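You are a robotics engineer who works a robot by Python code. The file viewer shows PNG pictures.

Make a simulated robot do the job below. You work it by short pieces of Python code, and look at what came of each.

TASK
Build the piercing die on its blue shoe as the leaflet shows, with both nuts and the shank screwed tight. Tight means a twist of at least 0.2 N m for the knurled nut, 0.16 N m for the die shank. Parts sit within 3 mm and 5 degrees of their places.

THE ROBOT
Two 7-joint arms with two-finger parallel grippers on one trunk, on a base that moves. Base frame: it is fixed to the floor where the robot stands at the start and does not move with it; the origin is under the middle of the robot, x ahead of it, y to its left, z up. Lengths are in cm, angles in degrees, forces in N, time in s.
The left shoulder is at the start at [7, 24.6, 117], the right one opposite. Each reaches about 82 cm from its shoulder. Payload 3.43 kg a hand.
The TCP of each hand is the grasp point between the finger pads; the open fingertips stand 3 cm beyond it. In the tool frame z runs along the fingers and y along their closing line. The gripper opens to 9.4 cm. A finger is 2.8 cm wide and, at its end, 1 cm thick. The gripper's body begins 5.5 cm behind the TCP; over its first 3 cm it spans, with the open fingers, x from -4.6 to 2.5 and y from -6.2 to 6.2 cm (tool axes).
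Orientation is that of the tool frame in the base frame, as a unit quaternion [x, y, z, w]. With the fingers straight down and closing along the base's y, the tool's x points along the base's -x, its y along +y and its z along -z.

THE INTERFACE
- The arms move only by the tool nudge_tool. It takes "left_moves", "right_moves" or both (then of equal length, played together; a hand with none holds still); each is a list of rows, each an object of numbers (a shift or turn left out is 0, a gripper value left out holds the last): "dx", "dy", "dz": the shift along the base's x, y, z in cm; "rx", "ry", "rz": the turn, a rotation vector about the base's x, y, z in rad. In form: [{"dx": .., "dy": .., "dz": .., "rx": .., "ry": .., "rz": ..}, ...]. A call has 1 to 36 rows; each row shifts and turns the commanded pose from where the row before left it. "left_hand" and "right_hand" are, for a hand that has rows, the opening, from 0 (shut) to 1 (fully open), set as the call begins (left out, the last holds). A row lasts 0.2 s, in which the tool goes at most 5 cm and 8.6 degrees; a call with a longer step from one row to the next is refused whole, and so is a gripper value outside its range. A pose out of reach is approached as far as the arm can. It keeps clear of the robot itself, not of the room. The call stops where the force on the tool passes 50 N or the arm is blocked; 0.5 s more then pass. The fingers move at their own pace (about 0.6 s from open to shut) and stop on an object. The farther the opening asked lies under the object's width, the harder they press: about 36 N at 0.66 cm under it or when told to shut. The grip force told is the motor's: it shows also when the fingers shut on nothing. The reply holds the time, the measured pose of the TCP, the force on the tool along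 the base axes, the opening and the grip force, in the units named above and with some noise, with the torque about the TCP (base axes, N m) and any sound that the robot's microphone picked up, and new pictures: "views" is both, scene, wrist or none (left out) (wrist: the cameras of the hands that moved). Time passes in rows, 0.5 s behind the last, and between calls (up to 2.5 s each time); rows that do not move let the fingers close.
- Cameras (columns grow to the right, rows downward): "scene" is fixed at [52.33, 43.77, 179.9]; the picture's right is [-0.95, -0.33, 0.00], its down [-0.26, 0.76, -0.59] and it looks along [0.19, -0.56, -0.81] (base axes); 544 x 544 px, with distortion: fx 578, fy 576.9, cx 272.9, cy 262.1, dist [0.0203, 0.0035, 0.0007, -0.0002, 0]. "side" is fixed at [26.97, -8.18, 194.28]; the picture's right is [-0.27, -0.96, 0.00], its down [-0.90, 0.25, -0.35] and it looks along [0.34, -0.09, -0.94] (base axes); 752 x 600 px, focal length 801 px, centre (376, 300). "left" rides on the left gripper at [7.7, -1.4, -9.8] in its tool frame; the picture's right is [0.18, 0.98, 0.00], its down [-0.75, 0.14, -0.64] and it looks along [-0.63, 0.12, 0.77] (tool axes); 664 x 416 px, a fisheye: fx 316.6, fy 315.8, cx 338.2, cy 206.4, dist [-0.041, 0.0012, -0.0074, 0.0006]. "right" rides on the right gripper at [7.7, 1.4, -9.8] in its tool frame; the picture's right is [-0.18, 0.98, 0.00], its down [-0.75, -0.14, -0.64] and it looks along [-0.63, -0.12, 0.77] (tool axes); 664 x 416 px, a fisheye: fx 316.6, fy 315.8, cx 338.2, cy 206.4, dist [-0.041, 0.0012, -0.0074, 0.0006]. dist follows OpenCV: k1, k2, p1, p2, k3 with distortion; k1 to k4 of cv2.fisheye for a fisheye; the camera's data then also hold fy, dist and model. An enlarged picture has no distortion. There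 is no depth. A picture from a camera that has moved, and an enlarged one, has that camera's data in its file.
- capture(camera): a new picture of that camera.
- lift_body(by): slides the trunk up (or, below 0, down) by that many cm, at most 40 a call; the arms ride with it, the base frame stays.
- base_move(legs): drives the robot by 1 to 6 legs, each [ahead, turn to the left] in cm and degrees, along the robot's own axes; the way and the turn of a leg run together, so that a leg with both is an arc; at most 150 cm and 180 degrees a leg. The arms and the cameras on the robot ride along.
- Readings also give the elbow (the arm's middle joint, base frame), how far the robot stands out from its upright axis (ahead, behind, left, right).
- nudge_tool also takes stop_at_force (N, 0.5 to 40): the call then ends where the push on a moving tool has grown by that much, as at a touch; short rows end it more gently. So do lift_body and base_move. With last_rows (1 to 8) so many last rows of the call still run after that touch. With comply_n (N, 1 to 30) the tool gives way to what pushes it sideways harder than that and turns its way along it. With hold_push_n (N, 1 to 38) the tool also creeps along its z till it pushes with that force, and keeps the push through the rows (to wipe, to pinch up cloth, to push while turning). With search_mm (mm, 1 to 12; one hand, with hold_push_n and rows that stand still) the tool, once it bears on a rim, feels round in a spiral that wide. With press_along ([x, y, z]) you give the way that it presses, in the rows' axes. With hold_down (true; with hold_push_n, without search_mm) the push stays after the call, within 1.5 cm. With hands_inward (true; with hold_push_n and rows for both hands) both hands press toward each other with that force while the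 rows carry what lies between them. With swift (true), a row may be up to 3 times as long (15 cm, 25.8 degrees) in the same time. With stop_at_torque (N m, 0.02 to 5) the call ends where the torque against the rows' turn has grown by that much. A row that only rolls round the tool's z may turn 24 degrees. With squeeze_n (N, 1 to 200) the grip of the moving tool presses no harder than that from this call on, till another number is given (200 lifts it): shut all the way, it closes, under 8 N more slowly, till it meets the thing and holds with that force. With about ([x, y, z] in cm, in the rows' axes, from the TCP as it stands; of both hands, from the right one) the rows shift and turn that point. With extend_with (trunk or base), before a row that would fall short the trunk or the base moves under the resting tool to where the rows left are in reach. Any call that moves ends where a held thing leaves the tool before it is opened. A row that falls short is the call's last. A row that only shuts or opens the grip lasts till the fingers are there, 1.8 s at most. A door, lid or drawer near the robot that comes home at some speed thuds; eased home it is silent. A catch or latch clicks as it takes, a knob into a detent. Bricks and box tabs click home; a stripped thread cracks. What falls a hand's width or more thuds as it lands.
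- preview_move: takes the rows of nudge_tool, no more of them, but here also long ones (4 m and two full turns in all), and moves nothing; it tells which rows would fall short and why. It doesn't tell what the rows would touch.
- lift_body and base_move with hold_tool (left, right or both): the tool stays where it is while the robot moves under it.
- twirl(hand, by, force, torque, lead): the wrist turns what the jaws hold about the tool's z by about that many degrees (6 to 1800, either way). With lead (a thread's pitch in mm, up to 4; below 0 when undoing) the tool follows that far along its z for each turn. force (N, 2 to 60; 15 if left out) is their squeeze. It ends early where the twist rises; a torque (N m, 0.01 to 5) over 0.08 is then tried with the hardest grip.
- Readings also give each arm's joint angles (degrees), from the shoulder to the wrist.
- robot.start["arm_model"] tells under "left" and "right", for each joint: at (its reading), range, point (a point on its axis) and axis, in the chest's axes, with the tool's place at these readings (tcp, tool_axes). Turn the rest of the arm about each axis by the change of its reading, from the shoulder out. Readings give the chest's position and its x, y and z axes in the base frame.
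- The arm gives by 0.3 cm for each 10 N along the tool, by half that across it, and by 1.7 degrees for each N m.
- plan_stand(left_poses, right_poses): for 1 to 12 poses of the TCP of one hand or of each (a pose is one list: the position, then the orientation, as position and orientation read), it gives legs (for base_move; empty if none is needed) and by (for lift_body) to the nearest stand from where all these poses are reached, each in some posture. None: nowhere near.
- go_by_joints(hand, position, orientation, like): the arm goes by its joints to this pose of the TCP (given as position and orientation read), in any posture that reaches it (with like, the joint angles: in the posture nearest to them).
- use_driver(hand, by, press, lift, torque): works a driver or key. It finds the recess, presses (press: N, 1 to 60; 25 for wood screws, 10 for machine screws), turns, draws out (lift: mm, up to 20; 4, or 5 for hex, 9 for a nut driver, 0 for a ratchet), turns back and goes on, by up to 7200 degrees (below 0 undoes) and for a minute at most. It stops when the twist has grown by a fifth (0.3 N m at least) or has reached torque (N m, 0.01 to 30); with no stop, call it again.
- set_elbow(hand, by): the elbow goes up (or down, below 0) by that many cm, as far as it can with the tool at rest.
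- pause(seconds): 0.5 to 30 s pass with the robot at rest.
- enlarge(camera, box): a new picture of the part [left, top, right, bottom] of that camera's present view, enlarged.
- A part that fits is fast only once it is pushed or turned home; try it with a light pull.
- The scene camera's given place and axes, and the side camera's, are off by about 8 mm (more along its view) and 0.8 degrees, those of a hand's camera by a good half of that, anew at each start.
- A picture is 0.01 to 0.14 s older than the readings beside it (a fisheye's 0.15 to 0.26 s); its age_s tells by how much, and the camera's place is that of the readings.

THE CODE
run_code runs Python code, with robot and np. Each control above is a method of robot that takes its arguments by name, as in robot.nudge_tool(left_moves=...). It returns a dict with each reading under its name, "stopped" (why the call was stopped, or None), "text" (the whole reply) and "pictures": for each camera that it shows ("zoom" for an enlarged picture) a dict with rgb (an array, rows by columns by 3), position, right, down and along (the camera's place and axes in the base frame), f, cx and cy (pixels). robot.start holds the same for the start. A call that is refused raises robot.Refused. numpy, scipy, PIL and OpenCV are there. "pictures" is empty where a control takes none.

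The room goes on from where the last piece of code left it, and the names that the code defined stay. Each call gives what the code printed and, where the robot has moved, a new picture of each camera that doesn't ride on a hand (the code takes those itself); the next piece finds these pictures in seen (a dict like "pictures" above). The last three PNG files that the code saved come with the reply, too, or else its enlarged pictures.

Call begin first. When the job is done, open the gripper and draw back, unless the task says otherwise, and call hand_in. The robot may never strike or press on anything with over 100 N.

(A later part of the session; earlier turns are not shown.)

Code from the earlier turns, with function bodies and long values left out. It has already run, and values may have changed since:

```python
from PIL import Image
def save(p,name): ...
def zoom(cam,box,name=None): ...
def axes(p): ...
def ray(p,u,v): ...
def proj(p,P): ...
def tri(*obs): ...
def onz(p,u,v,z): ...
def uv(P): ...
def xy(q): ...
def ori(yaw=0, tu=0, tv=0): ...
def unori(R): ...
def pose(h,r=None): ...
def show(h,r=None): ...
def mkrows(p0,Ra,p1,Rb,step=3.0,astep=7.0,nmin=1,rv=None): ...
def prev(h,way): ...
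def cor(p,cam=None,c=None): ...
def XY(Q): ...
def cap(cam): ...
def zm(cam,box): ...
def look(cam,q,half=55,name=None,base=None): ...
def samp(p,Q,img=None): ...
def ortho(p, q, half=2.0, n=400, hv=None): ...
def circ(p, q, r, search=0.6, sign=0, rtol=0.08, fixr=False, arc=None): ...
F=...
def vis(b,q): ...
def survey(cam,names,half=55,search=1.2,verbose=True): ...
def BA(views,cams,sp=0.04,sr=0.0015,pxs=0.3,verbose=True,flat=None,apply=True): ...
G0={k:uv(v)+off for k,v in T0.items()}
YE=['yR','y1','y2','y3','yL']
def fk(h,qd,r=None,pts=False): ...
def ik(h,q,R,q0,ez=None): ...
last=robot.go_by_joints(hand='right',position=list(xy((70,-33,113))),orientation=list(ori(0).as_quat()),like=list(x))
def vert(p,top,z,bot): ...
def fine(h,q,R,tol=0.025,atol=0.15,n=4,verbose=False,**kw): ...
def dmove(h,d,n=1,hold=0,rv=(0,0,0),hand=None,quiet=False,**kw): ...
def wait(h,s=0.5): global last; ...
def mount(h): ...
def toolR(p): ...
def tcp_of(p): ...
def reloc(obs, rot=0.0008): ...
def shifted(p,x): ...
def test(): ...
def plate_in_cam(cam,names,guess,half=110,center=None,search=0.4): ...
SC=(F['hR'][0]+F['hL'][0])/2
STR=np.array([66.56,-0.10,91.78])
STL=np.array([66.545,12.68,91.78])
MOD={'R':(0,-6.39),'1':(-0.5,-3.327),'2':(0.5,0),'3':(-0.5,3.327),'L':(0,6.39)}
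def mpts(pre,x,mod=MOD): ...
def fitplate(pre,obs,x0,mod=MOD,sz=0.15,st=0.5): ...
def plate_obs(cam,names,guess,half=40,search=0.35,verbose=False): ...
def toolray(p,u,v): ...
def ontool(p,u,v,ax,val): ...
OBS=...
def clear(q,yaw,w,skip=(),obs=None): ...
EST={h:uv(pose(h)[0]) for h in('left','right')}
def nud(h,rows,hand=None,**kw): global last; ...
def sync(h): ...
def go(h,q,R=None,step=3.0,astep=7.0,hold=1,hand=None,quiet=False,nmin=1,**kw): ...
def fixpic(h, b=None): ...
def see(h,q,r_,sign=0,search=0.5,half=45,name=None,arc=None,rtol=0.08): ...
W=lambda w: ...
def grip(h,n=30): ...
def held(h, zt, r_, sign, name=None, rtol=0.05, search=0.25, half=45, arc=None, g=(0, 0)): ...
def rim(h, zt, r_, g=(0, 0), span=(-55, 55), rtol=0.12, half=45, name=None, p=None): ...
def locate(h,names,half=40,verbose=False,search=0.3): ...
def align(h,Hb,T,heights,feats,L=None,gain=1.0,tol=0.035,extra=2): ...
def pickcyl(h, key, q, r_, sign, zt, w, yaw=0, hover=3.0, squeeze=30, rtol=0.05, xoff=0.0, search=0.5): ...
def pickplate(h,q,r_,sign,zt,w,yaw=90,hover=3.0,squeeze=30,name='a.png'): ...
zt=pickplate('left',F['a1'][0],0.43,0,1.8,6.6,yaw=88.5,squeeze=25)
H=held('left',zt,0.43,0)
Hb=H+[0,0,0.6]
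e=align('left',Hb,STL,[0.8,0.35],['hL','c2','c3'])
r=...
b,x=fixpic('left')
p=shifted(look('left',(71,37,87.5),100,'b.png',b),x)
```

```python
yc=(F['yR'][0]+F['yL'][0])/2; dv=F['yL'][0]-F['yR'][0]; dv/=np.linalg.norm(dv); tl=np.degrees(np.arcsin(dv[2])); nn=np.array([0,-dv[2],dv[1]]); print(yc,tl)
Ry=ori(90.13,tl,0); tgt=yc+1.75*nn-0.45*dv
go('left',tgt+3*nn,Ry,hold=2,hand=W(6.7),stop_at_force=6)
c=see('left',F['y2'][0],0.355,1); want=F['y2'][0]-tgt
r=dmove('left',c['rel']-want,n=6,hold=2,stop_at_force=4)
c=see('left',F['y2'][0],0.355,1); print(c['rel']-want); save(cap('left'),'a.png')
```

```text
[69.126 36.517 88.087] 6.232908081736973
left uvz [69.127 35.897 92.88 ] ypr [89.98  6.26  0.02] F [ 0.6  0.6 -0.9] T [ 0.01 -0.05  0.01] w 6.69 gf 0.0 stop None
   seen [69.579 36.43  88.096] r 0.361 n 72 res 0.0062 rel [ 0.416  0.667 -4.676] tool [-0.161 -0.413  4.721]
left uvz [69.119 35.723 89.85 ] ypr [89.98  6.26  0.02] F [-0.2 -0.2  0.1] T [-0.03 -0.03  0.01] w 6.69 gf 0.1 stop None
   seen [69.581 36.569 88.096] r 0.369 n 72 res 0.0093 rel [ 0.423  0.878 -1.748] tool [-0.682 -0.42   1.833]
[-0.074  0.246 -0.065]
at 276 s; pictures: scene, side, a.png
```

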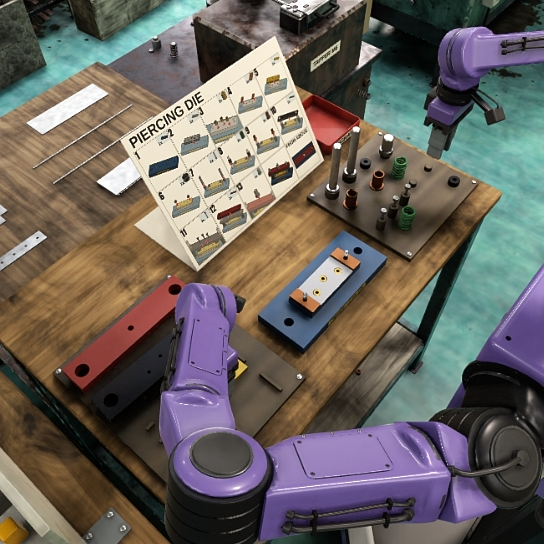

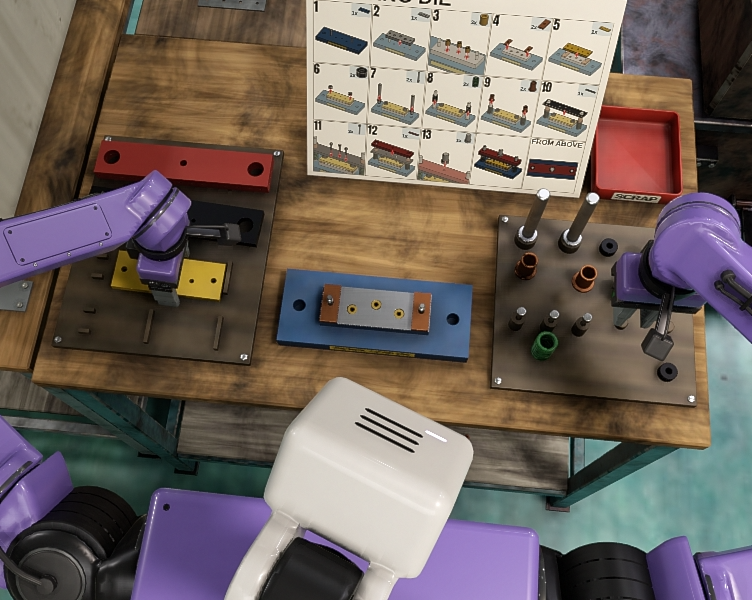

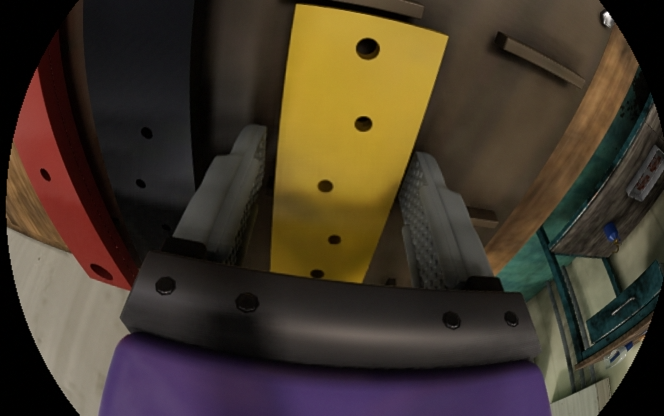

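```python
dmove('left',(-0.04,0.18,-0.1),n=2,hold=1,stop_at_force=4)
grip('left',200)
dmove('left',(0,0.05,0.6),n=3,hold=3)
dmove('left',(0,0,2.5),n=4,hold=1)
go('left',EST['left']+[0,0,1],ori(90.1),astep=2,hold=2)
t=uv(pose('left')[0]); x0=[t[0],t[1]+0.5,t[2]-1.75,0.1,0,0]
ob=plate_obs('left',YE,mpts('y',x0),half=60,search=0.4,verbose=True)
x=fitplate('y',ob,x0,st=2,sz=0.3); save(cap('left'),'a.png')
```

```text
left uvz [69.079 35.965 89.75 ] ypr [89.98  6.26  0.02] F [-0.1 -0.1  0.2] T [ 0.   -0.01 -0.01] w 6.69 gf 0.0 stop None
left uvz [69.07  35.961 89.74 ] ypr [89.98  6.26  0.02] F [-1.2 -0.2  0.8] T [ 0.09  0.   -0.05] w 5.58 gf 35.8 stop None
left uvz [69.088 36.108 90.03 ] ypr [89.98  6.17  0.08] F [ 0.5 -0.1 -6.5] T [-0.04  0.03  0.  ] w 5.58 gf 36.2 stop None
left uvz [69.056 35.998 92.67 ] ypr [89.82  6.1  -0.02] F [-0.2 -0.7 -5.9] T [-0.06  0.03 -0.01] w 5.58 gf 36.2 stop None
left uvz [69.059 35.935 93.77 ] ypr [89.85  0.22 -0.29] F [-0.7 -0.3 -6.1] T [-0.03  0.01 -0.02] w 5.58 gf 35.8 stop None
    left yR (array([69.051, 29.871, 92.02 ]), np.float64(0.432), 72, 0.0016) 
    left y1 (array([68.539, 32.933, 92.02 ]), np.float64(0.35), 72, 0.0021) 
    left y2 (array([69.523, 36.262, 92.02 ]), np.float64(0.35), 72, 0.0019) 
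    left y3 (array([68.509, 39.588, 92.02 ]), np.float64(0.352), 72, 0.0027) 
    left yL (array([68.991, 42.66 , 92.02 ]), np.float64(0.427), 72, 0.0025) 
fit u,v,z,yaw,tu,tv [69.023 36.263 92.018  0.253  0.049  0.009] maxres 0.03
at 282 s; pictures: scene, side, a.png
```

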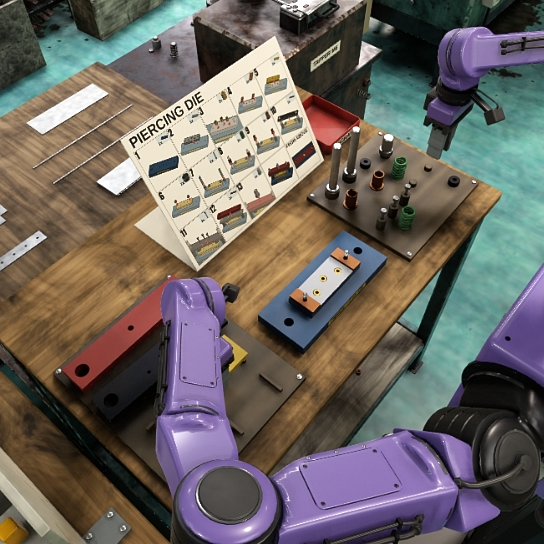

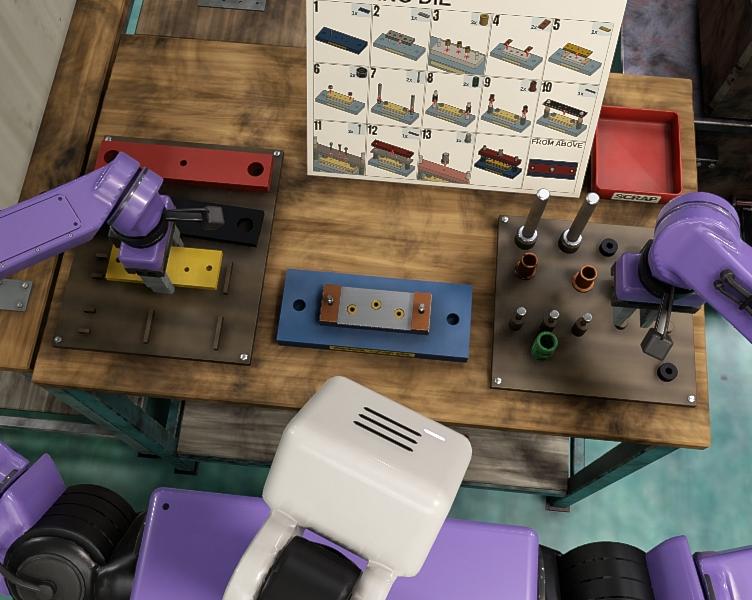

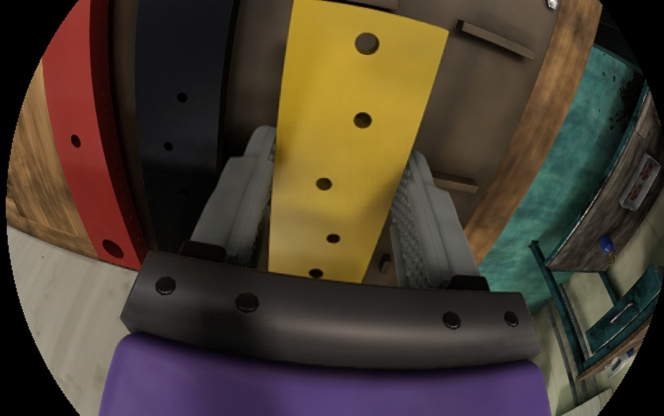

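```python
def align_plate(h,pre,x0,thick,ztop,target,heights,cams,mod=MOD,tol=0.04,extra=2,st=0.15):
    hs=list(heights); i=0; x=np.array(x0,float); gain=1.0
    while True:
        g=mpts(pre,x,mod); ob=[]
        for cam,names in cams: ob+=plate_obs(cam,[pre+n for n in names],g)
        assert len(ob)>=2
        x=fitplate(pre,ob,x,mod,st=st); e=np.array([x[0]-target[0],x[1]-target[1],x[2]-thick-ztop]); ey=x[3]-target[2]; print('  offset',e,round(ey,2))
        if i<len(hs): hz=hs[i]
        elif (np.linalg.norm(e[:2])>tol or abs(ey)>0.25) and extra>0: hz=max(e[2]-0.06,0.08); extra-=1; gain=0.8
        else: return e,x
        d=np.array([-gain*e[0],-gain*e[1],hz-e[2]])
        r=dmove(h,d,n=2,hold=1,rv=(0,0,-gain*ey if abs(ey)>0.1 else 0),quiet=True,stop_at_force=4); i+=1; x[:3]+=d
        if r['stopped']: show(h); return None,x
dmove('left',(0,0,3.5),n=3)
go('left',(SC[0],SC[1]-0.35,97.3),ori(89.95),step=2.5)
go('left',(SC[0],SC[1]-0.35,96.0),ori(89.95),hold=2)
t=uv(pose('left')[0]); x0=[t[0],t[1]+0.35,t[2]-1.75,0.1,0,0]
e,x=align_plate('left','y',x0,1.0,91.84,(66.553,6.29,0.07),[0.8,0.35],[('side','R13L'),('scene','23')])
p=look('left',mpts('y',x)['yR'],45,'b.png')
```

```text
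left uvz [69.155 35.962 97.12 ] ypr [89.76 -0.22  0.29] F [ 0.1 -0.2 -7. ] T [-0.02  0.    0.  ] w 5.58 gf 35.9 stop None
left uvz [66.419  6.016 97.29 ] ypr [90.01 -0.19  0.13] F [-0.2  0.3 -6.4] T [-0.02  0.02  0.  ] w 5.58 gf 36.2 stop None
left uvz [66.598  5.86  96.03 ] ypr [89.85  0.19 -0.13] F [-0.3 -0.1 -6.4] T [-0.02  0.02  0.  ] w 5.58 gf 36.1 stop None
    side yR (array([66.638, -0.112, 94.28 ]), np.float64(0.428), 72, 0.0026) 
    side y1 (array([66.14 ,  2.958, 94.28 ]), np.float64(0.35), 72, 0.0024) 
    side yL (array([66.638, 12.692, 94.28 ]), np.float64(0.429), 72, 0.0028) 
    scene y2 (array([67.154,  6.209, 94.28 ]), np.float64(0.34), 72, 0.0035) 
    scene y3 (array([66.138,  9.537, 94.28 ]), np.float64(0.343), 72, 0.0052) 
fit u,v,z,yaw,tu,tv [66.593  6.285 94.402  0.016  0.03  -0.005] maxres 0.94
  offset [ 0.04  -0.005  1.562] -0.05
    side yR (array([66.641, -0.041, 93.637]), np.float64(0.428), 72, 0.0028) 
    side y1 (array([66.138,  3.026, 93.638]), np.float64(0.348), 72, 0.0031) 
    side y3 (array([66.136,  9.681, 93.642]), np.float64(0.35), 65, 0.003) 
    side yL (array([66.628, 12.748, 93.643]), np.float64(0.428), 72, 0.0032) 
    scene y2 (array([67.146,  6.354, 93.64 ]), np.float64(0.34), 72, 0.0042) 
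    scene y3 (array([66.141,  9.674, 93.642]), np.float64(0.343), 70, 0.006) 
fit u,v,z,yaw,tu,tv [66.636  6.354 93.644  0.057  0.054 -0.002] maxres 0.78
  offset [0.083 0.064 0.804] -0.01
    side yR (array([66.553, -0.104, 93.184]), np.float64(0.424), 72, 0.0026) 
    side y1 (array([66.045,  2.959, 93.187]), np.float64(0.348), 72, 0.0022) 
    side y3 (array([66.039,  9.614, 93.193]), np.float64(0.347), 72, 0.003) 
    side yL (array([66.533, 12.686, 93.196]), np.float64(0.426), 72, 0.0036) 
    scene y2 (array([67.044,  6.293, 93.19 ]), np.float64(0.34), 72, 0.0047) 
    scene y3 (array([66.04 ,  9.613, 93.193]), np.float64(0.344), 72, 0.0047) 
fit u,v,z,yaw,tu,tv [66.543  6.289 93.19   0.097  0.087 -0.001] maxres 0.87
  offset [-0.01  -0.001  0.35 ] 0.03
at 289 s; pictures: scene, side, b.png
```

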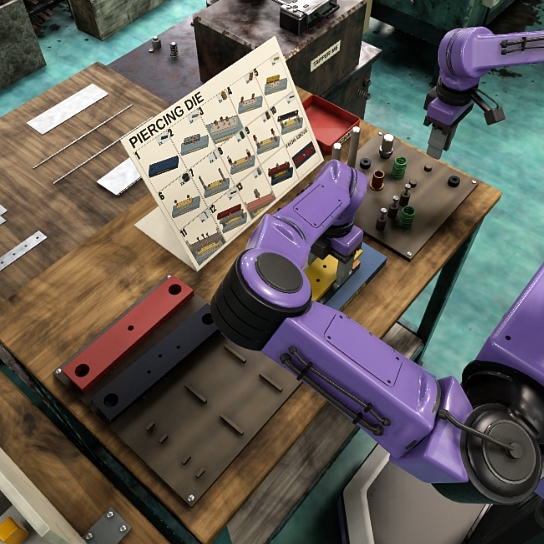

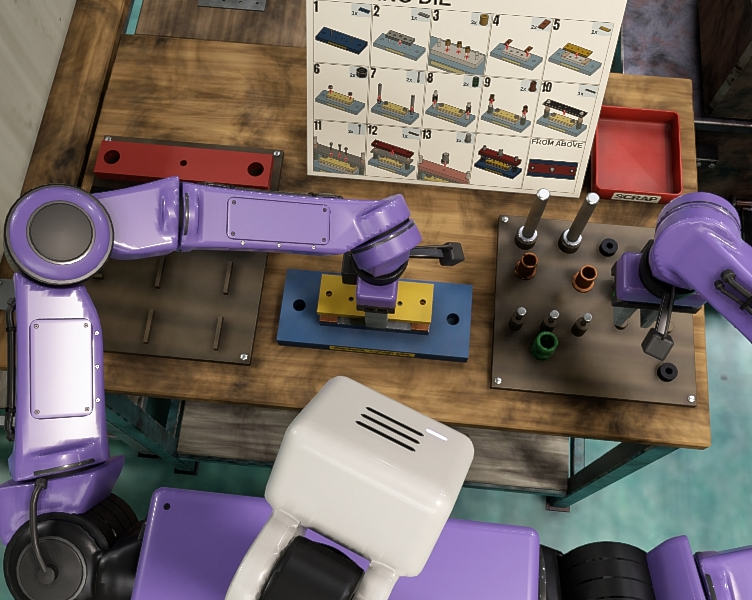

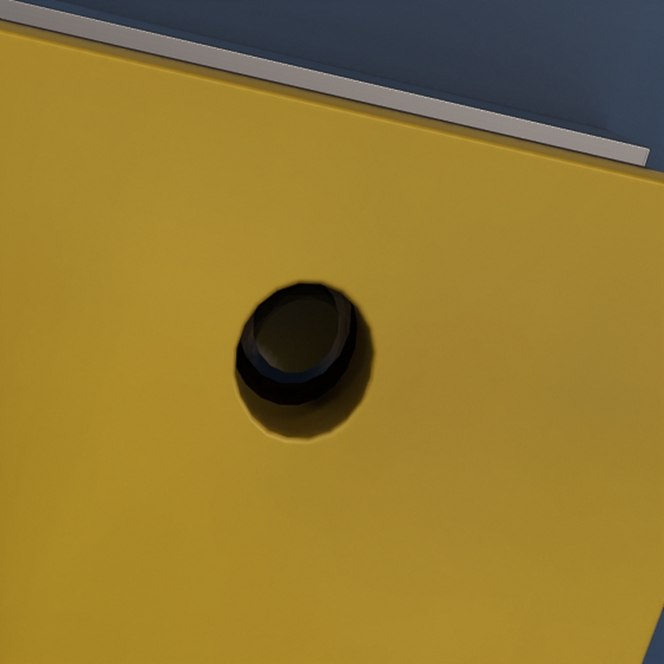

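```python
r=dmove('left',(0,0,-1.0),n=7,stop_at_force=5)
if not r['stopped']: r=dmove('left',(0,0,-1.8),n=16,hold=2,stop_at_force=6)
wait('left')
x0=[66.55,6.29,90.74,0.07,0,0]
ob=plate_obs('side',['y1','y3'],mpts('y',x0))+plate_obs('scene',['y2','y3'],mpts('y',x0)); x=fitplate('y',ob,x0,st=0.2)
p=look('side',(66.5,6.3,90),70,'a.png')
```

```text
left uvz [66.441  5.96  93.98 ] ypr [89.69  0.12 -0.22] F [ 0.5 -0.  -5.8] T [-0.06 -0.01 -0.01] w 5.58 gf 36.6 stop None
  >> stopped in row 17 (left hand): the force on the tool changed by as much as was asked; the commanded pose now lies on the row's line, as far along as the tool got
left uvz [66.525  5.8   92.33 ] ypr [89.69 -0.06 -0.09] F [ 2.2  2.8 -4.1] T [-0.13 -0.01 -0.02] w 5.58 gf 36.0 stop stopped in row 17 (left hand): the force on the tool changed by as much as was asked; the commanded pose now lies on the row's line, as far along as the tool got
left uvz [66.525  5.8   92.33 ] ypr [89.69 -0.06 -0.09] F [ 1.7  2.6 -5.2] T [-0.12 -0.04 -0.08] w 5.58 gf 36.0 stop None
    side y1 (array([66.024,  2.925, 90.74 ]), np.float64(0.345), 72, 0.0035) 
    side y3 (array([66.013,  9.58 , 90.74 ]), np.float64(0.346), 72, 0.0024) 
    scene y2 (array([67.023,  6.253, 90.74 ]), np.float64(0.339), 72, 0.0041) 
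    scene y3 (array([66.018,  9.58 , 90.74 ]), np.float64(0.343), 72, 0.0047) 
fit u,v,z,yaw,tu,tv [66.52   6.253 90.74   0.078 -0.006 -0.007] maxres 0.27
at 296 s; pictures: scene, side, a.png
```

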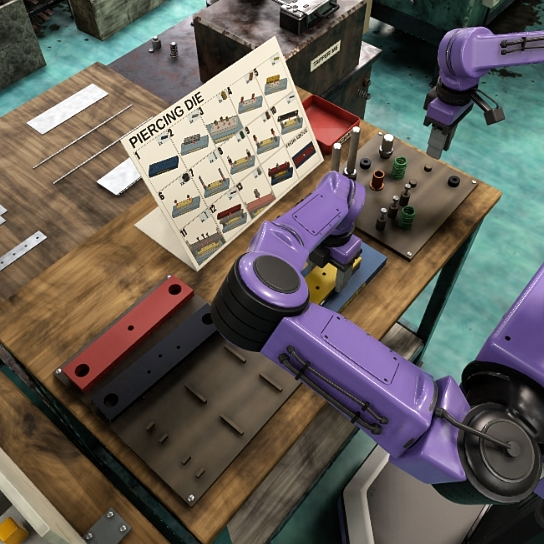

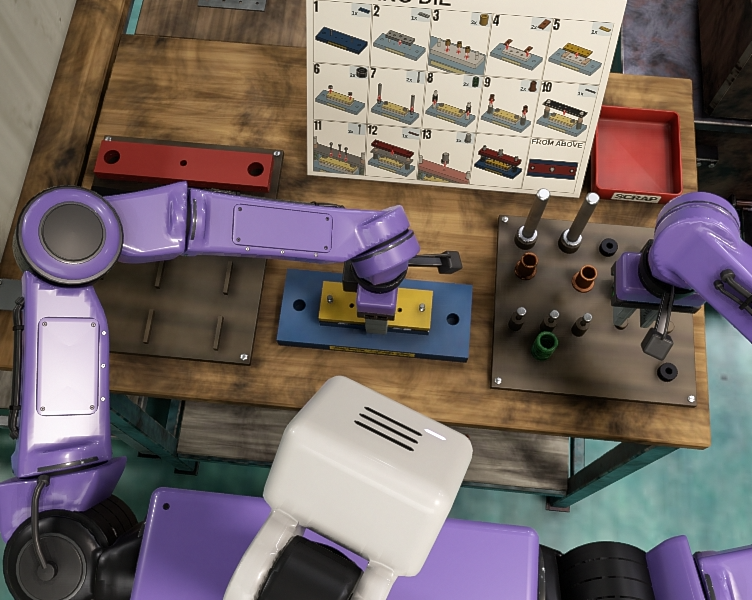

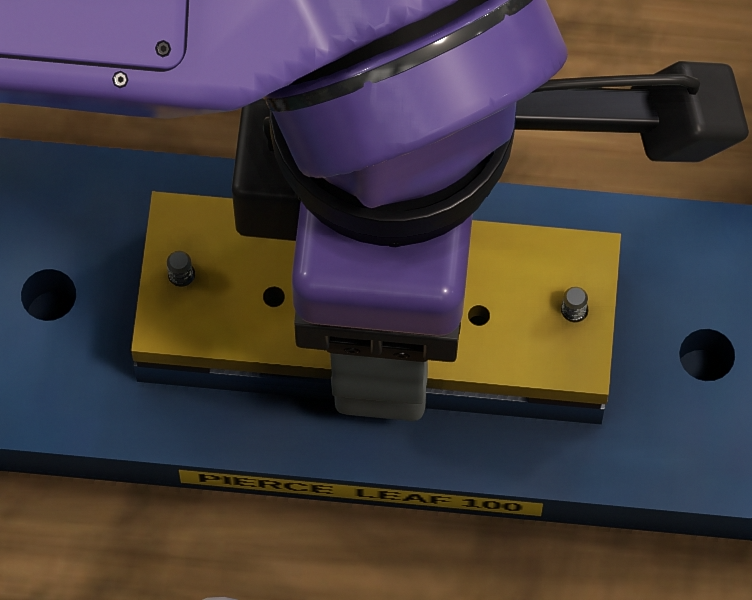

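```python
def ymeas():
    ob=plate_obs('side',['y1','y3'],mpts('y',x0))+plate_obs('scene',['y2','y3'],mpts('y',x0)); return fitplate('y',ob,x0,st=0.2)
for i in range(4):
    e=np.array([66.556,6.29])-x[:2]
    if np.linalg.norm(e)<0.018: break
    k=2.0 if i==0 else 1.3
    dmove('left',(k*e[0],k*e[1],0),n=2,hold=2); x=ymeas()
Image.new('RGB',(8,8)).save('a.png')
```

```text
left uvz [66.538  5.794 92.34 ] ypr [89.69 -0.06 -0.09] F [-2.   0.4 -4.9] T [-0.07  0.02 -0.03] w 5.58 gf 36.2 stop None
    side y1 (array([66.036,  2.925, 90.74 ]), np.float64(0.344), 72, 0.0019) 
    side y3 (array([66.026,  9.581, 90.74 ]), np.float64(0.345), 72, 0.0023) 
    scene y2 (array([67.037,  6.251, 90.74 ]), np.float64(0.341), 72, 0.0045) 
    scene y3 (array([66.032,  9.577, 90.74 ]), np.float64(0.343), 72, 0.0054) 
fit u,v,z,yaw,tu,tv [66.531  6.254 90.744  0.071  0.003 -0.008] maxres 0.3
left uvz [66.579  5.799 92.34 ] ypr [89.85 -0.06 -0.09] F [-2.2 -1.  -5.3] T [-0.13  0.03 -0.02] w 5.58 gf 35.9 stop None
    side y1 (array([66.085,  2.928, 90.74 ]), np.float64(0.344), 72, 0.0027) 
    side y3 (array([66.075,  9.584, 90.74 ]), np.float64(0.345), 72, 0.0024) 
    scene y2 (array([67.086,  6.253, 90.74 ]), np.float64(0.341), 71, 0.0045) 
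    scene y3 (array([66.078,  9.578, 90.74 ]), np.float64(0.343), 72, 0.004) 
fit u,v,z,yaw,tu,tv [66.579  6.256 90.746  0.084  0.011 -0.006] maxres 0.31
left uvz [66.582  5.929 92.34 ] ypr [89.85 -0.06 -0.09] F [-2.1 -3.3 -6.9] T [-0.04  0.04  0.02] w 5.58 gf 36.0 stop None
    side y1 (array([66.086,  2.985, 90.74 ]), np.float64(0.343), 72, 0.0028) 
    side y3 (array([66.075,  9.64 , 90.74 ]), np.float64(0.345), 72, 0.0023) 
    scene y2 (array([67.085,  6.309, 90.74 ]), np.float64(0.34), 72, 0.0036) 
    scene y3 (array([66.081,  9.636, 90.74 ]), np.float64(0.343), 72, 0.0038) 
fit u,v,z,yaw,tu,tv [66.579  6.313 90.746  0.077 -0.005 -0.008] maxres 0.3
left uvz [66.573  5.925 92.34 ] ypr [89.85 -0.06 -0.09] F [ 0.4 -0.9 -5. ] T [-0.12 -0.   -0.02] w 5.58 gf 36.2 stop None
    side y1 (array([66.085,  2.985, 90.74 ]), np.float64(0.343), 72, 0.003) 
    side y3 (array([66.073,  9.64 , 90.74 ]), np.float64(0.344), 72, 0.0029) 
    scene y2 (array([67.084,  6.31 , 90.74 ]), np.float64(0.339), 72, 0.0038) 
    scene y3 (array([66.079,  9.637, 90.74 ]), np.float64(0.343), 72, 0.0031) 
fit u,v,z,yaw,tu,tv [66.579  6.313 90.745  0.087 -0.005 -0.008] maxres 0.27
at 299 s; pictures: scene, side, a.png
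```

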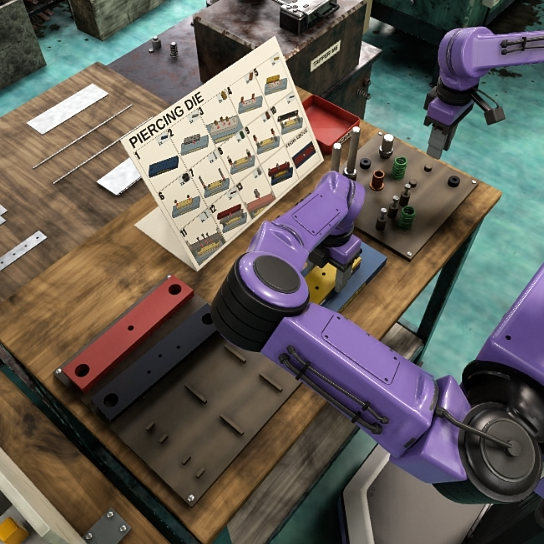

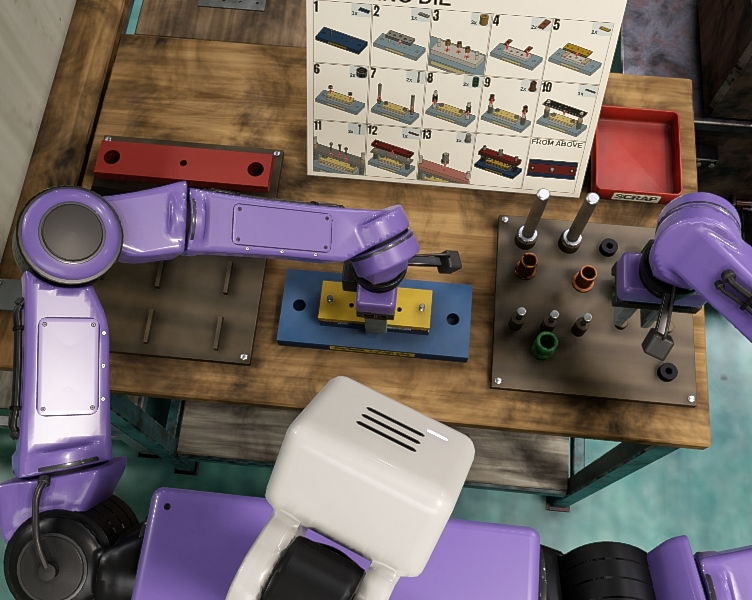

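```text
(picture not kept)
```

```python
dmove('left',(-0.02,-0.025,-0.05),n=2,hold=2); x=ymeas()
nud('left',[{}]*4,hand=W(6.8)); show('left')
dmove('left',(0,0,6),n=4)
go('left',(70,34,102),ori(90))
ob=plate_obs('side',['y1','y2','y3'],mpts('y',x0))+plate_obs('scene',['y1','y2','y3'],mpts('y',x0)); xy_=fitplate('y',ob,x0,st=0.2)
for k,qq in mpts('Y',xy_).items(): F[k]=[qq,0.35,1]
p=look('scene',(66.5,6.3,90),50,'a.png')
# nuts
for k in('nut1','nut2'):
    for cam in('side','scene'):
        p=look(cam,G0[k],35); print(k,cam,[(c['q'],round(c['r'],3),c['n'],round(c['res'],4)) for c in (circ(p,G0[k],1.2,0.3,0),circ(p,G0[k],0.42,0.3,1)) if c])
save(p,'b.png')
```

```text
left uvz [66.573  5.925 92.33 ] ypr [89.85 -0.06 -0.09] F [ 0.7 -2.3 -6.1] T [-0.14  0.01  0.  ] w 5.58 gf 36.0 stop None
    side y1 (array([66.084,  2.985, 90.74 ]), np.float64(0.343), 72, 0.0026) 
    side y3 (array([66.072,  9.641, 90.74 ]), np.float64(0.345), 72, 0.003) 
    scene y2 (array([67.083,  6.311, 90.74 ]), np.float64(0.339), 72, 0.0037) 
    scene y3 (array([66.078,  9.637, 90.74 ]), np.float64(0.343), 72, 0.0034) 
fit u,v,z,yaw,tu,tv [66.578  6.314 90.745  0.092  0.    -0.006] maxres 0.27
left uvz [66.453  5.986 92.27 ] ypr [89.85 -0.06 -0.09] F [-0.2  0.3  0.2] T [0.02 0.01 0.  ] w 6.78 gf 0.0 stop None
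left uvz [66.491  6.108 98.48 ] ypr [89.85 -0.06 -0.09] F [-0.7 -0.7  0.1] T [ 0.02 -0.02  0.01] w 6.78 gf 0.0 stop None
left uvz [ 70.009  33.955 102.19 ] ypr [89.85 -0.06 -0.09] F [-0.3  1.  -0.3] T [-0.02  0.    0.02] w 6.78 gf 0.1 stop None
    side y1 (array([66.084,  2.986, 90.74 ]), np.float64(0.343), 72, 0.0032) 
    side y2 (array([67.077,  6.314, 90.74 ]), np.float64(0.343), 72, 0.0021) 
    side y3 (array([66.07,  9.64, 90.74]), np.float64(0.343), 72, 0.0022) 
    scene y1 (array([66.087,  2.986, 90.74 ]), np.float64(0.337), 72, 0.0043) 
    scene y2 (array([67.083,  6.314, 90.74 ]), np.float64(0.337), 72, 0.0045) 
    scene y3 (array([66.075,  9.639, 90.74 ]), np.float64(0.337), 72, 0.004) 
fit u,v,z,yaw,tu,tv [66.579  6.313 90.739  0.112  0.004 -0.003] maxres 0.28
nut1 side [(array([ 80.295, -26.907,  87.562]), np.float64(1.183), 72, 0.0058), (array([ 80.229, -26.875,  87.562]), np.float64(0.45), 61, 0.0076)]
nut1 scene [(array([ 80.286, -26.896,  87.562]), np.float64(1.174), 64, 0.0061), (array([ 80.262, -26.84 ,  87.562]), np.float64(0.425), 59, 0.0093)]
nut2 side [(array([ 61.891, -34.955,  87.597]), np.float64(1.182), 67, 0.0058), (array([ 61.84 , -34.901,  87.597]), np.float64(0.453), 62, 0.008)]
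nut2 scene [(array([ 61.878, -34.9  ,  87.597]), np.float64(1.174), 60, 0.0091), (array([ 61.856, -34.836,  87.597]), np.float64(0.43), 71, 0.0064)]
at 305 s; pictures: scene, side, a.png, b.png
```

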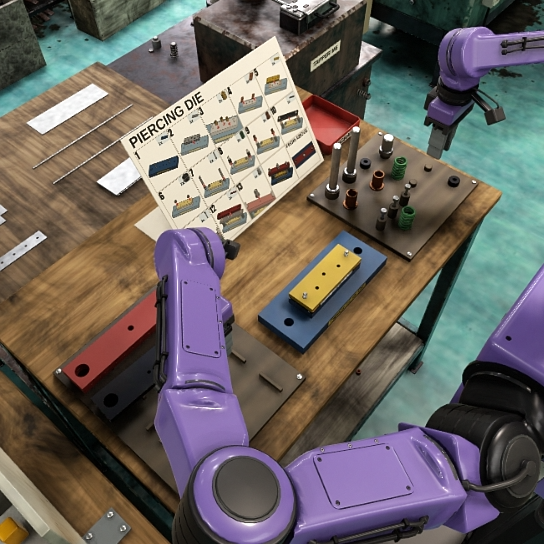

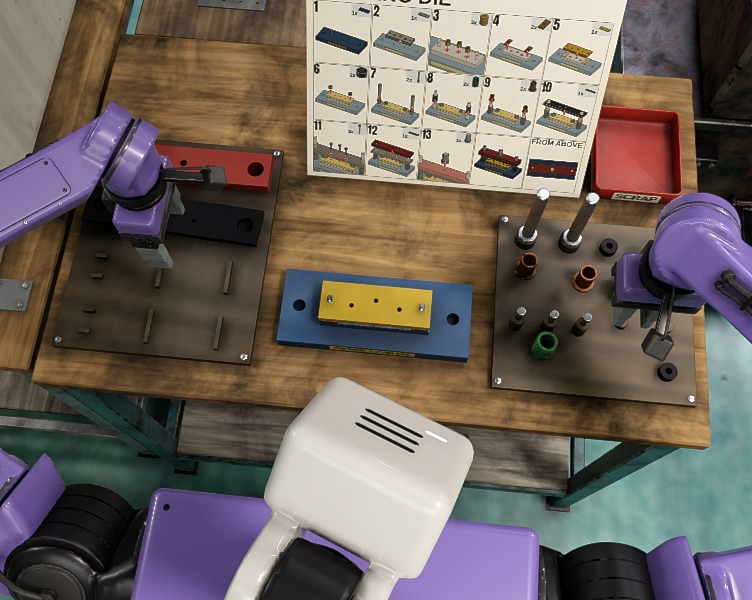

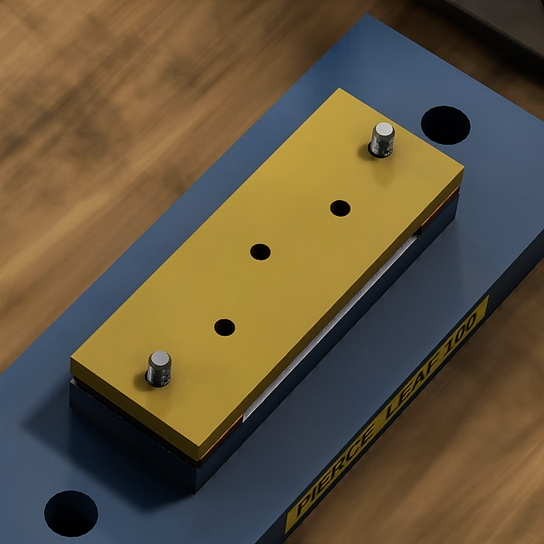

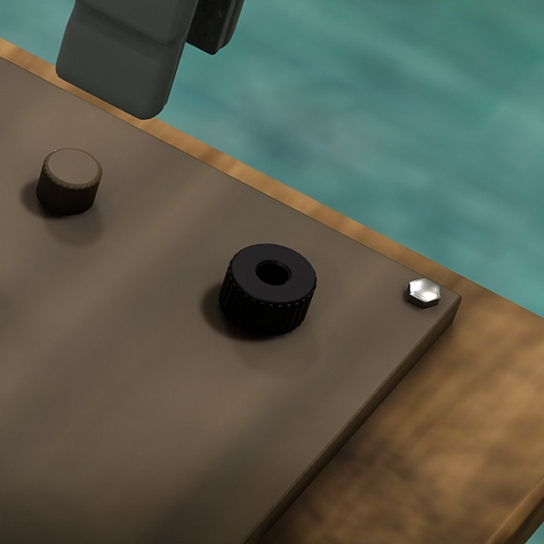

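```python
go('left',(70,43,104),ori(90)); print(uv(last['left_elbow']))
sync('right')
go('right',(61.9,-34.9,97),ori(0),hand=W(3.5)); print(last['right_joint angles'])
q=np.array([61.87,-34.92,87.62])
go('right',q+[0,0,4.9],ori(0),hold=2); print(last['right_joint angles'])
c=see('right',q,1.17,0,name='a.png'); p=c['p']
print(circ(p,c['q'],0.45,0.1,1))
Image.fromarray(ortho(p,c['q'],2,500)).save('b.png')
```

```text
left uvz [ 69.817  43.105 104.16 ] ypr [89.85 -0.06 -0.09] F [ 0.2 -0.2 -0.8] T [-0.01  0.02  0.  ] w 6.78 gf 0.0 stop None
[ 38.925  56.714 125.94 ]
right uvz [ 61.904 -34.799  97.01 ] ypr [-0.    0.09  0.13] F [-0.1 -0.5  0.5] T [-0.02  0.02  0.01] w 3.47 gf 0.0 stop None
[146.5, 93.4, 32.8, 119.8, -56.8, -110.7, 63.5]
right uvz [ 61.827 -34.99   92.55 ] ypr [-0.   -0.02  0.11] F [ 0.2 -0.2  0.5] T [0.   0.   0.01] w 3.47 gf 0.1 stop None
[143.2, 92.6, 28.2, 119.0, -64.8, -100.8, 58.7]
   seen [ 61.97  -34.949  87.62 ] r 1.182 n 65 res 0.0048 rel [ 0.171  0.034 -4.93 ] tool [-0.185  0.042  4.929]
{'q': array([ 61.931, -34.978,  87.62 ]), 'r': np.float64(0.4763653112244484), 'res': 0.008726345365153126, 'n': 60, 'px': array([316.48 , 347.351]), 'con': 0.6843118667602539}
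at 309 s; pictures: scene, side, a.png, b.png
```

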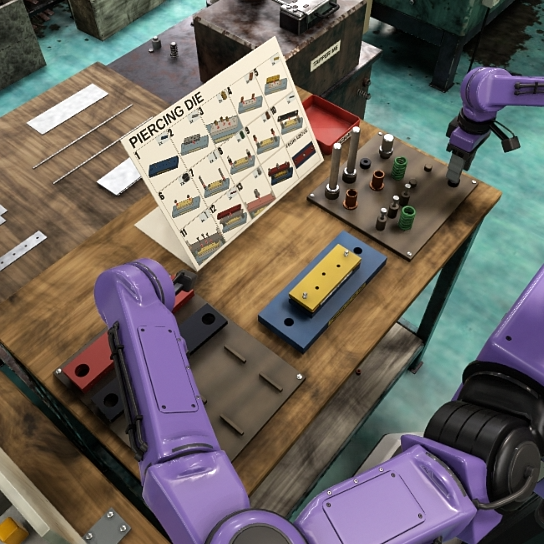

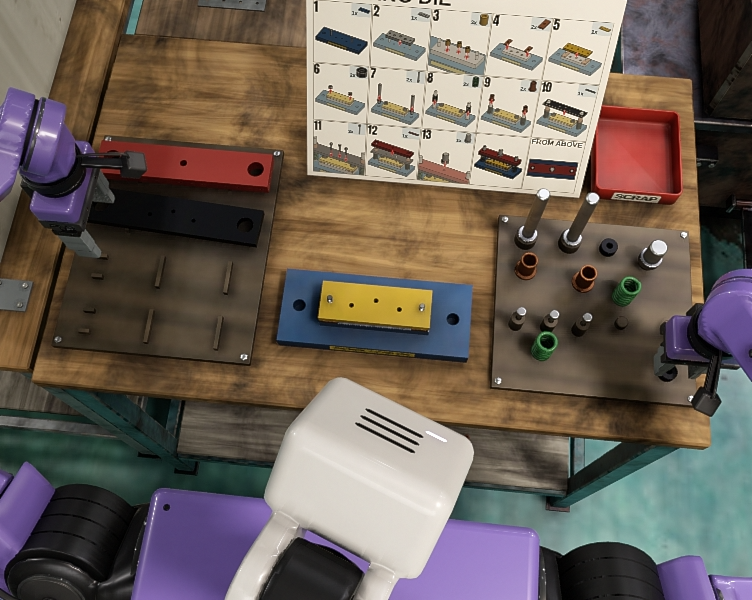

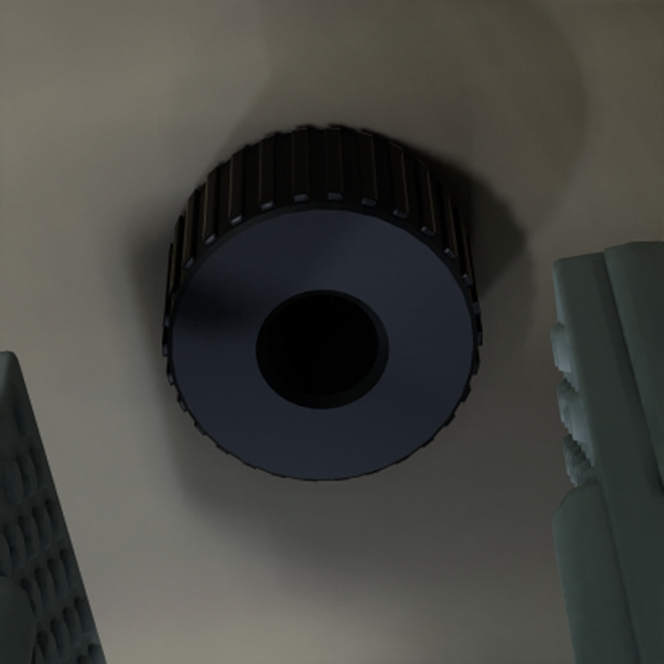

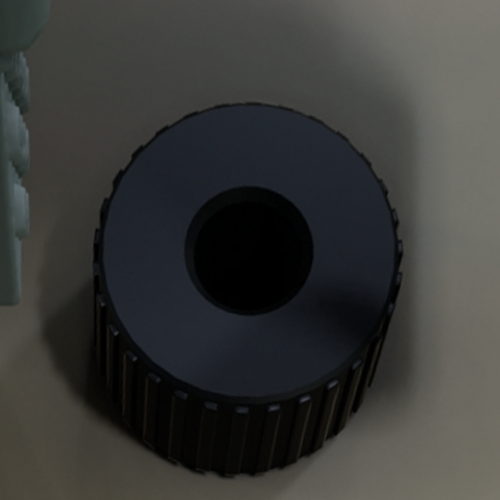

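```python
def centre_pick(h,q,r_,sign,zt,rtol=0.03,squeeze=25,xoff=0.0):
    q=np.array(q,float)
    for dz in (0.9,0.0):
        c=see(h,q,r_,sign,0.35,rtol=rtol); d=c['rel']+[0,0,zt+dz]-uv(pose(h)[1].apply([xoff,0,0]))
        r=dmove(h,d,n=int(np.ceil(np.linalg.norm(d)/0.5)),hold=2,stop_at_force=4,quiet=True); assert not r['stopped']
    c=see(h,q,r_,sign,0.35,rtol=rtol,name='a.png'); assert abs(c['tool'][1])<0.25
    grip(h,squeeze); return c['tool'][2]
zt=centre_pick('right',(61.93,-34.95,87.65),0.515,1,1.8)
dmove('right',(0,0,0.6),n=2,hold=2); H=held('right',zt,0.515,1,rtol=0.03)
dmove('right',(0,0,8),n=5,hold=1); H=held('right',zt,0.515,1,name='b.png',rtol=0.03)
```

```text
seen [ 61.944 -34.938  87.65 ] r 0.514 n 72 res 0.0009 rel [ 0.144  0.045 -4.9  ] tool [-0.158  0.053  4.899]
   seen [ 61.839 -35.056  87.65 ] r 0.512 n 72 res 0.0007 rel [-0.105  0.028 -2.657] tool [0.097 0.027 2.657]
   seen [ 61.887 -34.978  87.65 ] r 0.514 n 72 res 0.0013 rel [-0.02   0.03  -1.806] tool [0.017 0.033 1.806]
right uvz [ 61.995 -34.978  89.39 ] ypr [-0.    0.09  0.13] F [ 1.3 -0.9  0.2] T [ 0.01 -0.02 -0.04] w 2.31 gf 23.2 stop None
right uvz [ 61.938 -34.861  90.13 ] ypr [-0.    0.09  0.13] F [ 1.1 -0.3  0.1] T [ 0.02 -0.02  0.  ] w 2.31 gf 23.5 stop None
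   held [-0.01  -0.023  1.806] r 0.514 n 72 res 0.0014
right uvz [ 62.098 -35.024  98.19 ] ypr [-0.    0.09  0.13] F [ 0.2 -0.2 -0.5] T [0.02 0.02 0.01] w 2.31 gf 23.9 stop None
   held [-0.01  -0.024  1.806] r 0.515 n 72 res 0.0014
at 316 s; pictures: scene, side, a.png, b.png
```

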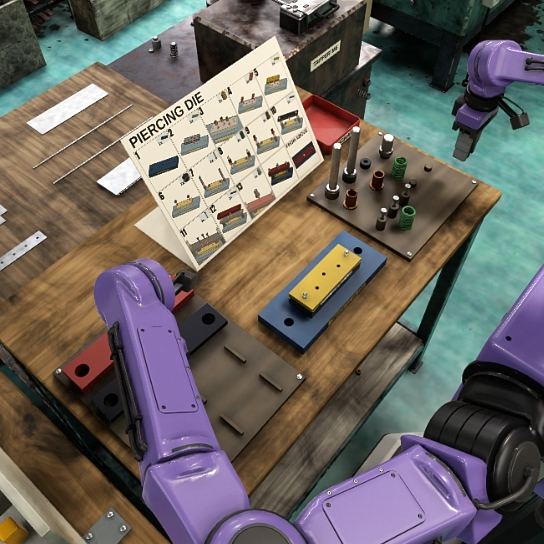

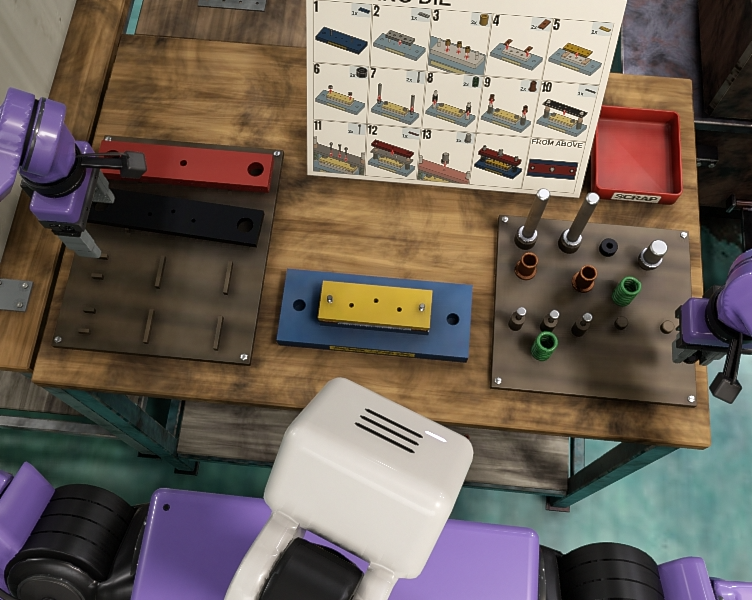

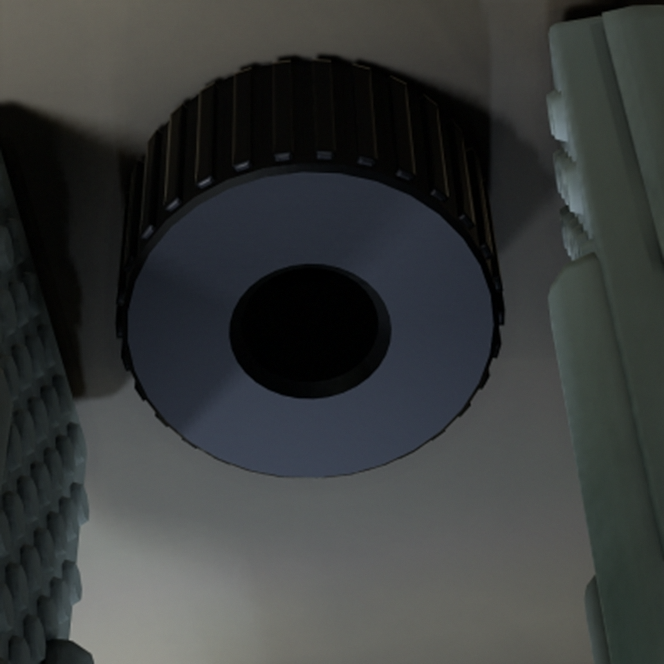

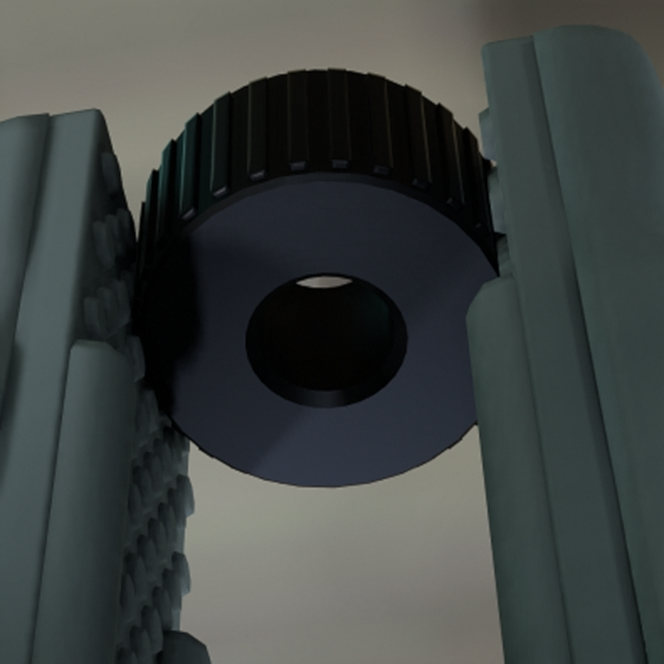

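```python
del OBS['nut2']
Hb=H+[0,0,1.4]
go('right',(STR[0],STR[1],98.3),ori(0)); print(last['right_joint angles'])
go('right',(STR[0],STR[1],96.6),ori(0),hold=2)
L=locate('right',['hR','hL','Y1','Y2','Y3','tL'],verbose=True)
e=align('right',Hb,STR,[0.8,0.35],['hR','Y1','Y2','Y3','tL'],L=L)
r=dmove('right',(-0.5*e[0],-0.5*e[1],-e[2]-0.8),n=12,hold=2,stop_at_force=3)
L=locate('right',['hR','Y1','Y2','Y3','tL']); print(uv(xy(L[0])+L[1].apply(Hb))-STR)
H2=held('right',zt,0.515,1,rtol=0.03); p=look('scene',STR,30,'a.png'); p=look('right',STR,60,'b.png')
```

```text
right uvz [66.735 -0.051 98.31 ] ypr [ 0.11 -0.09 -0.13] F [0.2 0.3 0. ] T [-0.02  0.   -0.01] w 2.31 gf 23.9 stop None
[123.9, 21.8, 54.6, 107.2, -42.5, -74.5, 89.5]
right uvz [66.593  0.066 96.61 ] ypr [ 0.11 -0.09 -0.13] F [ 0.8 -0.3  0.7] T [-0.02 -0.02  0.01] w 2.31 gf 23.7 stop None
    hR (array([-0.1  , -0.094,  0.   ]), np.float64(0.917), 72, 0.0025) 
    hL (array([-0.081, -0.095,  0.   ]), np.float64(0.91), 58, 0.0043) 
    Y1 (array([-0.091, -0.066,  0.   ]), np.float64(0.353), 72, 0.0024) 
    Y2 (array([-0.094, -0.07 ,  0.   ]), np.float64(0.35), 72, 0.0019) 
    Y3 (array([-0.087, -0.073,  0.   ]), np.float64(0.348), 72, 0.0022) 
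    tL (array([-0.069, -0.044,  0.   ]), np.float64(0.3), 63, 0.0042) 
   located [66.687  0.044 96.551] [-0.04 -0.1  -0.06] ['hR', 'hL', 'Y1', 'Y2', 'Y3', 'tL'] maxres 1.76 shift [ 0.105  0.015 -0.028]
  offset [0.14  0.115 1.506]
   located [66.491 -0.09  96.082] [ 0.01 -0.19 -0.13] ['hR', 'Y1', 'Y2', 'Y3', 'tL'] maxres 1.49 shift [0.042 0.049 0.155]
  offset [-0.052 -0.024  1.036]
   located [66.381 -0.108 95.242] [-0.03 -0.14  0.03] ['hR', 'Y1', 'Y2', 'Y3', 'tL'] maxres 1.48 shift [-0.008  0.037  0.111]
  offset [-0.171 -0.039  0.197]
   located [66.493 -0.104 95.135] [ 0.   -0.12 -0.  ] ['hR', 'Y1', 'Y2', 'Y3', 'tL'] maxres 1.82 shift [-0.07  -0.013  0.004]
  offset [-0.057 -0.035  0.09 ]
   located [66.549 -0.116 95.111] [ 0.01 -0.03 -0.1 ] ['hR', 'Y1', 'Y2', 'Y3'] maxres 0.13 shift [-0.041 -0.054 -0.03 ]
  offset [ 0.005 -0.041  0.065]
right uvz [66.582 -0.099 94.37 ] ypr [ 0.11 -0.11 -0.02] F [-0.6 -0.8  0.6] T [0.02 0.01 0.  ] w 2.31 gf 23.6 stop None
   located [66.598 -0.082 94.399] [ 0.03 -0.11  0.1 ] ['hR', 'Y1', 'Y2', 'Y3', 'tL'] maxres 1.54 shift [0.027 0.009 0.1  ]
[ 0.043 -0.011 -0.647]
   held [ 0.022 -0.025  1.806] r 0.513 n 72 res 0.0014
at 326 s; pictures: scene, side, a.png, b.png
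```

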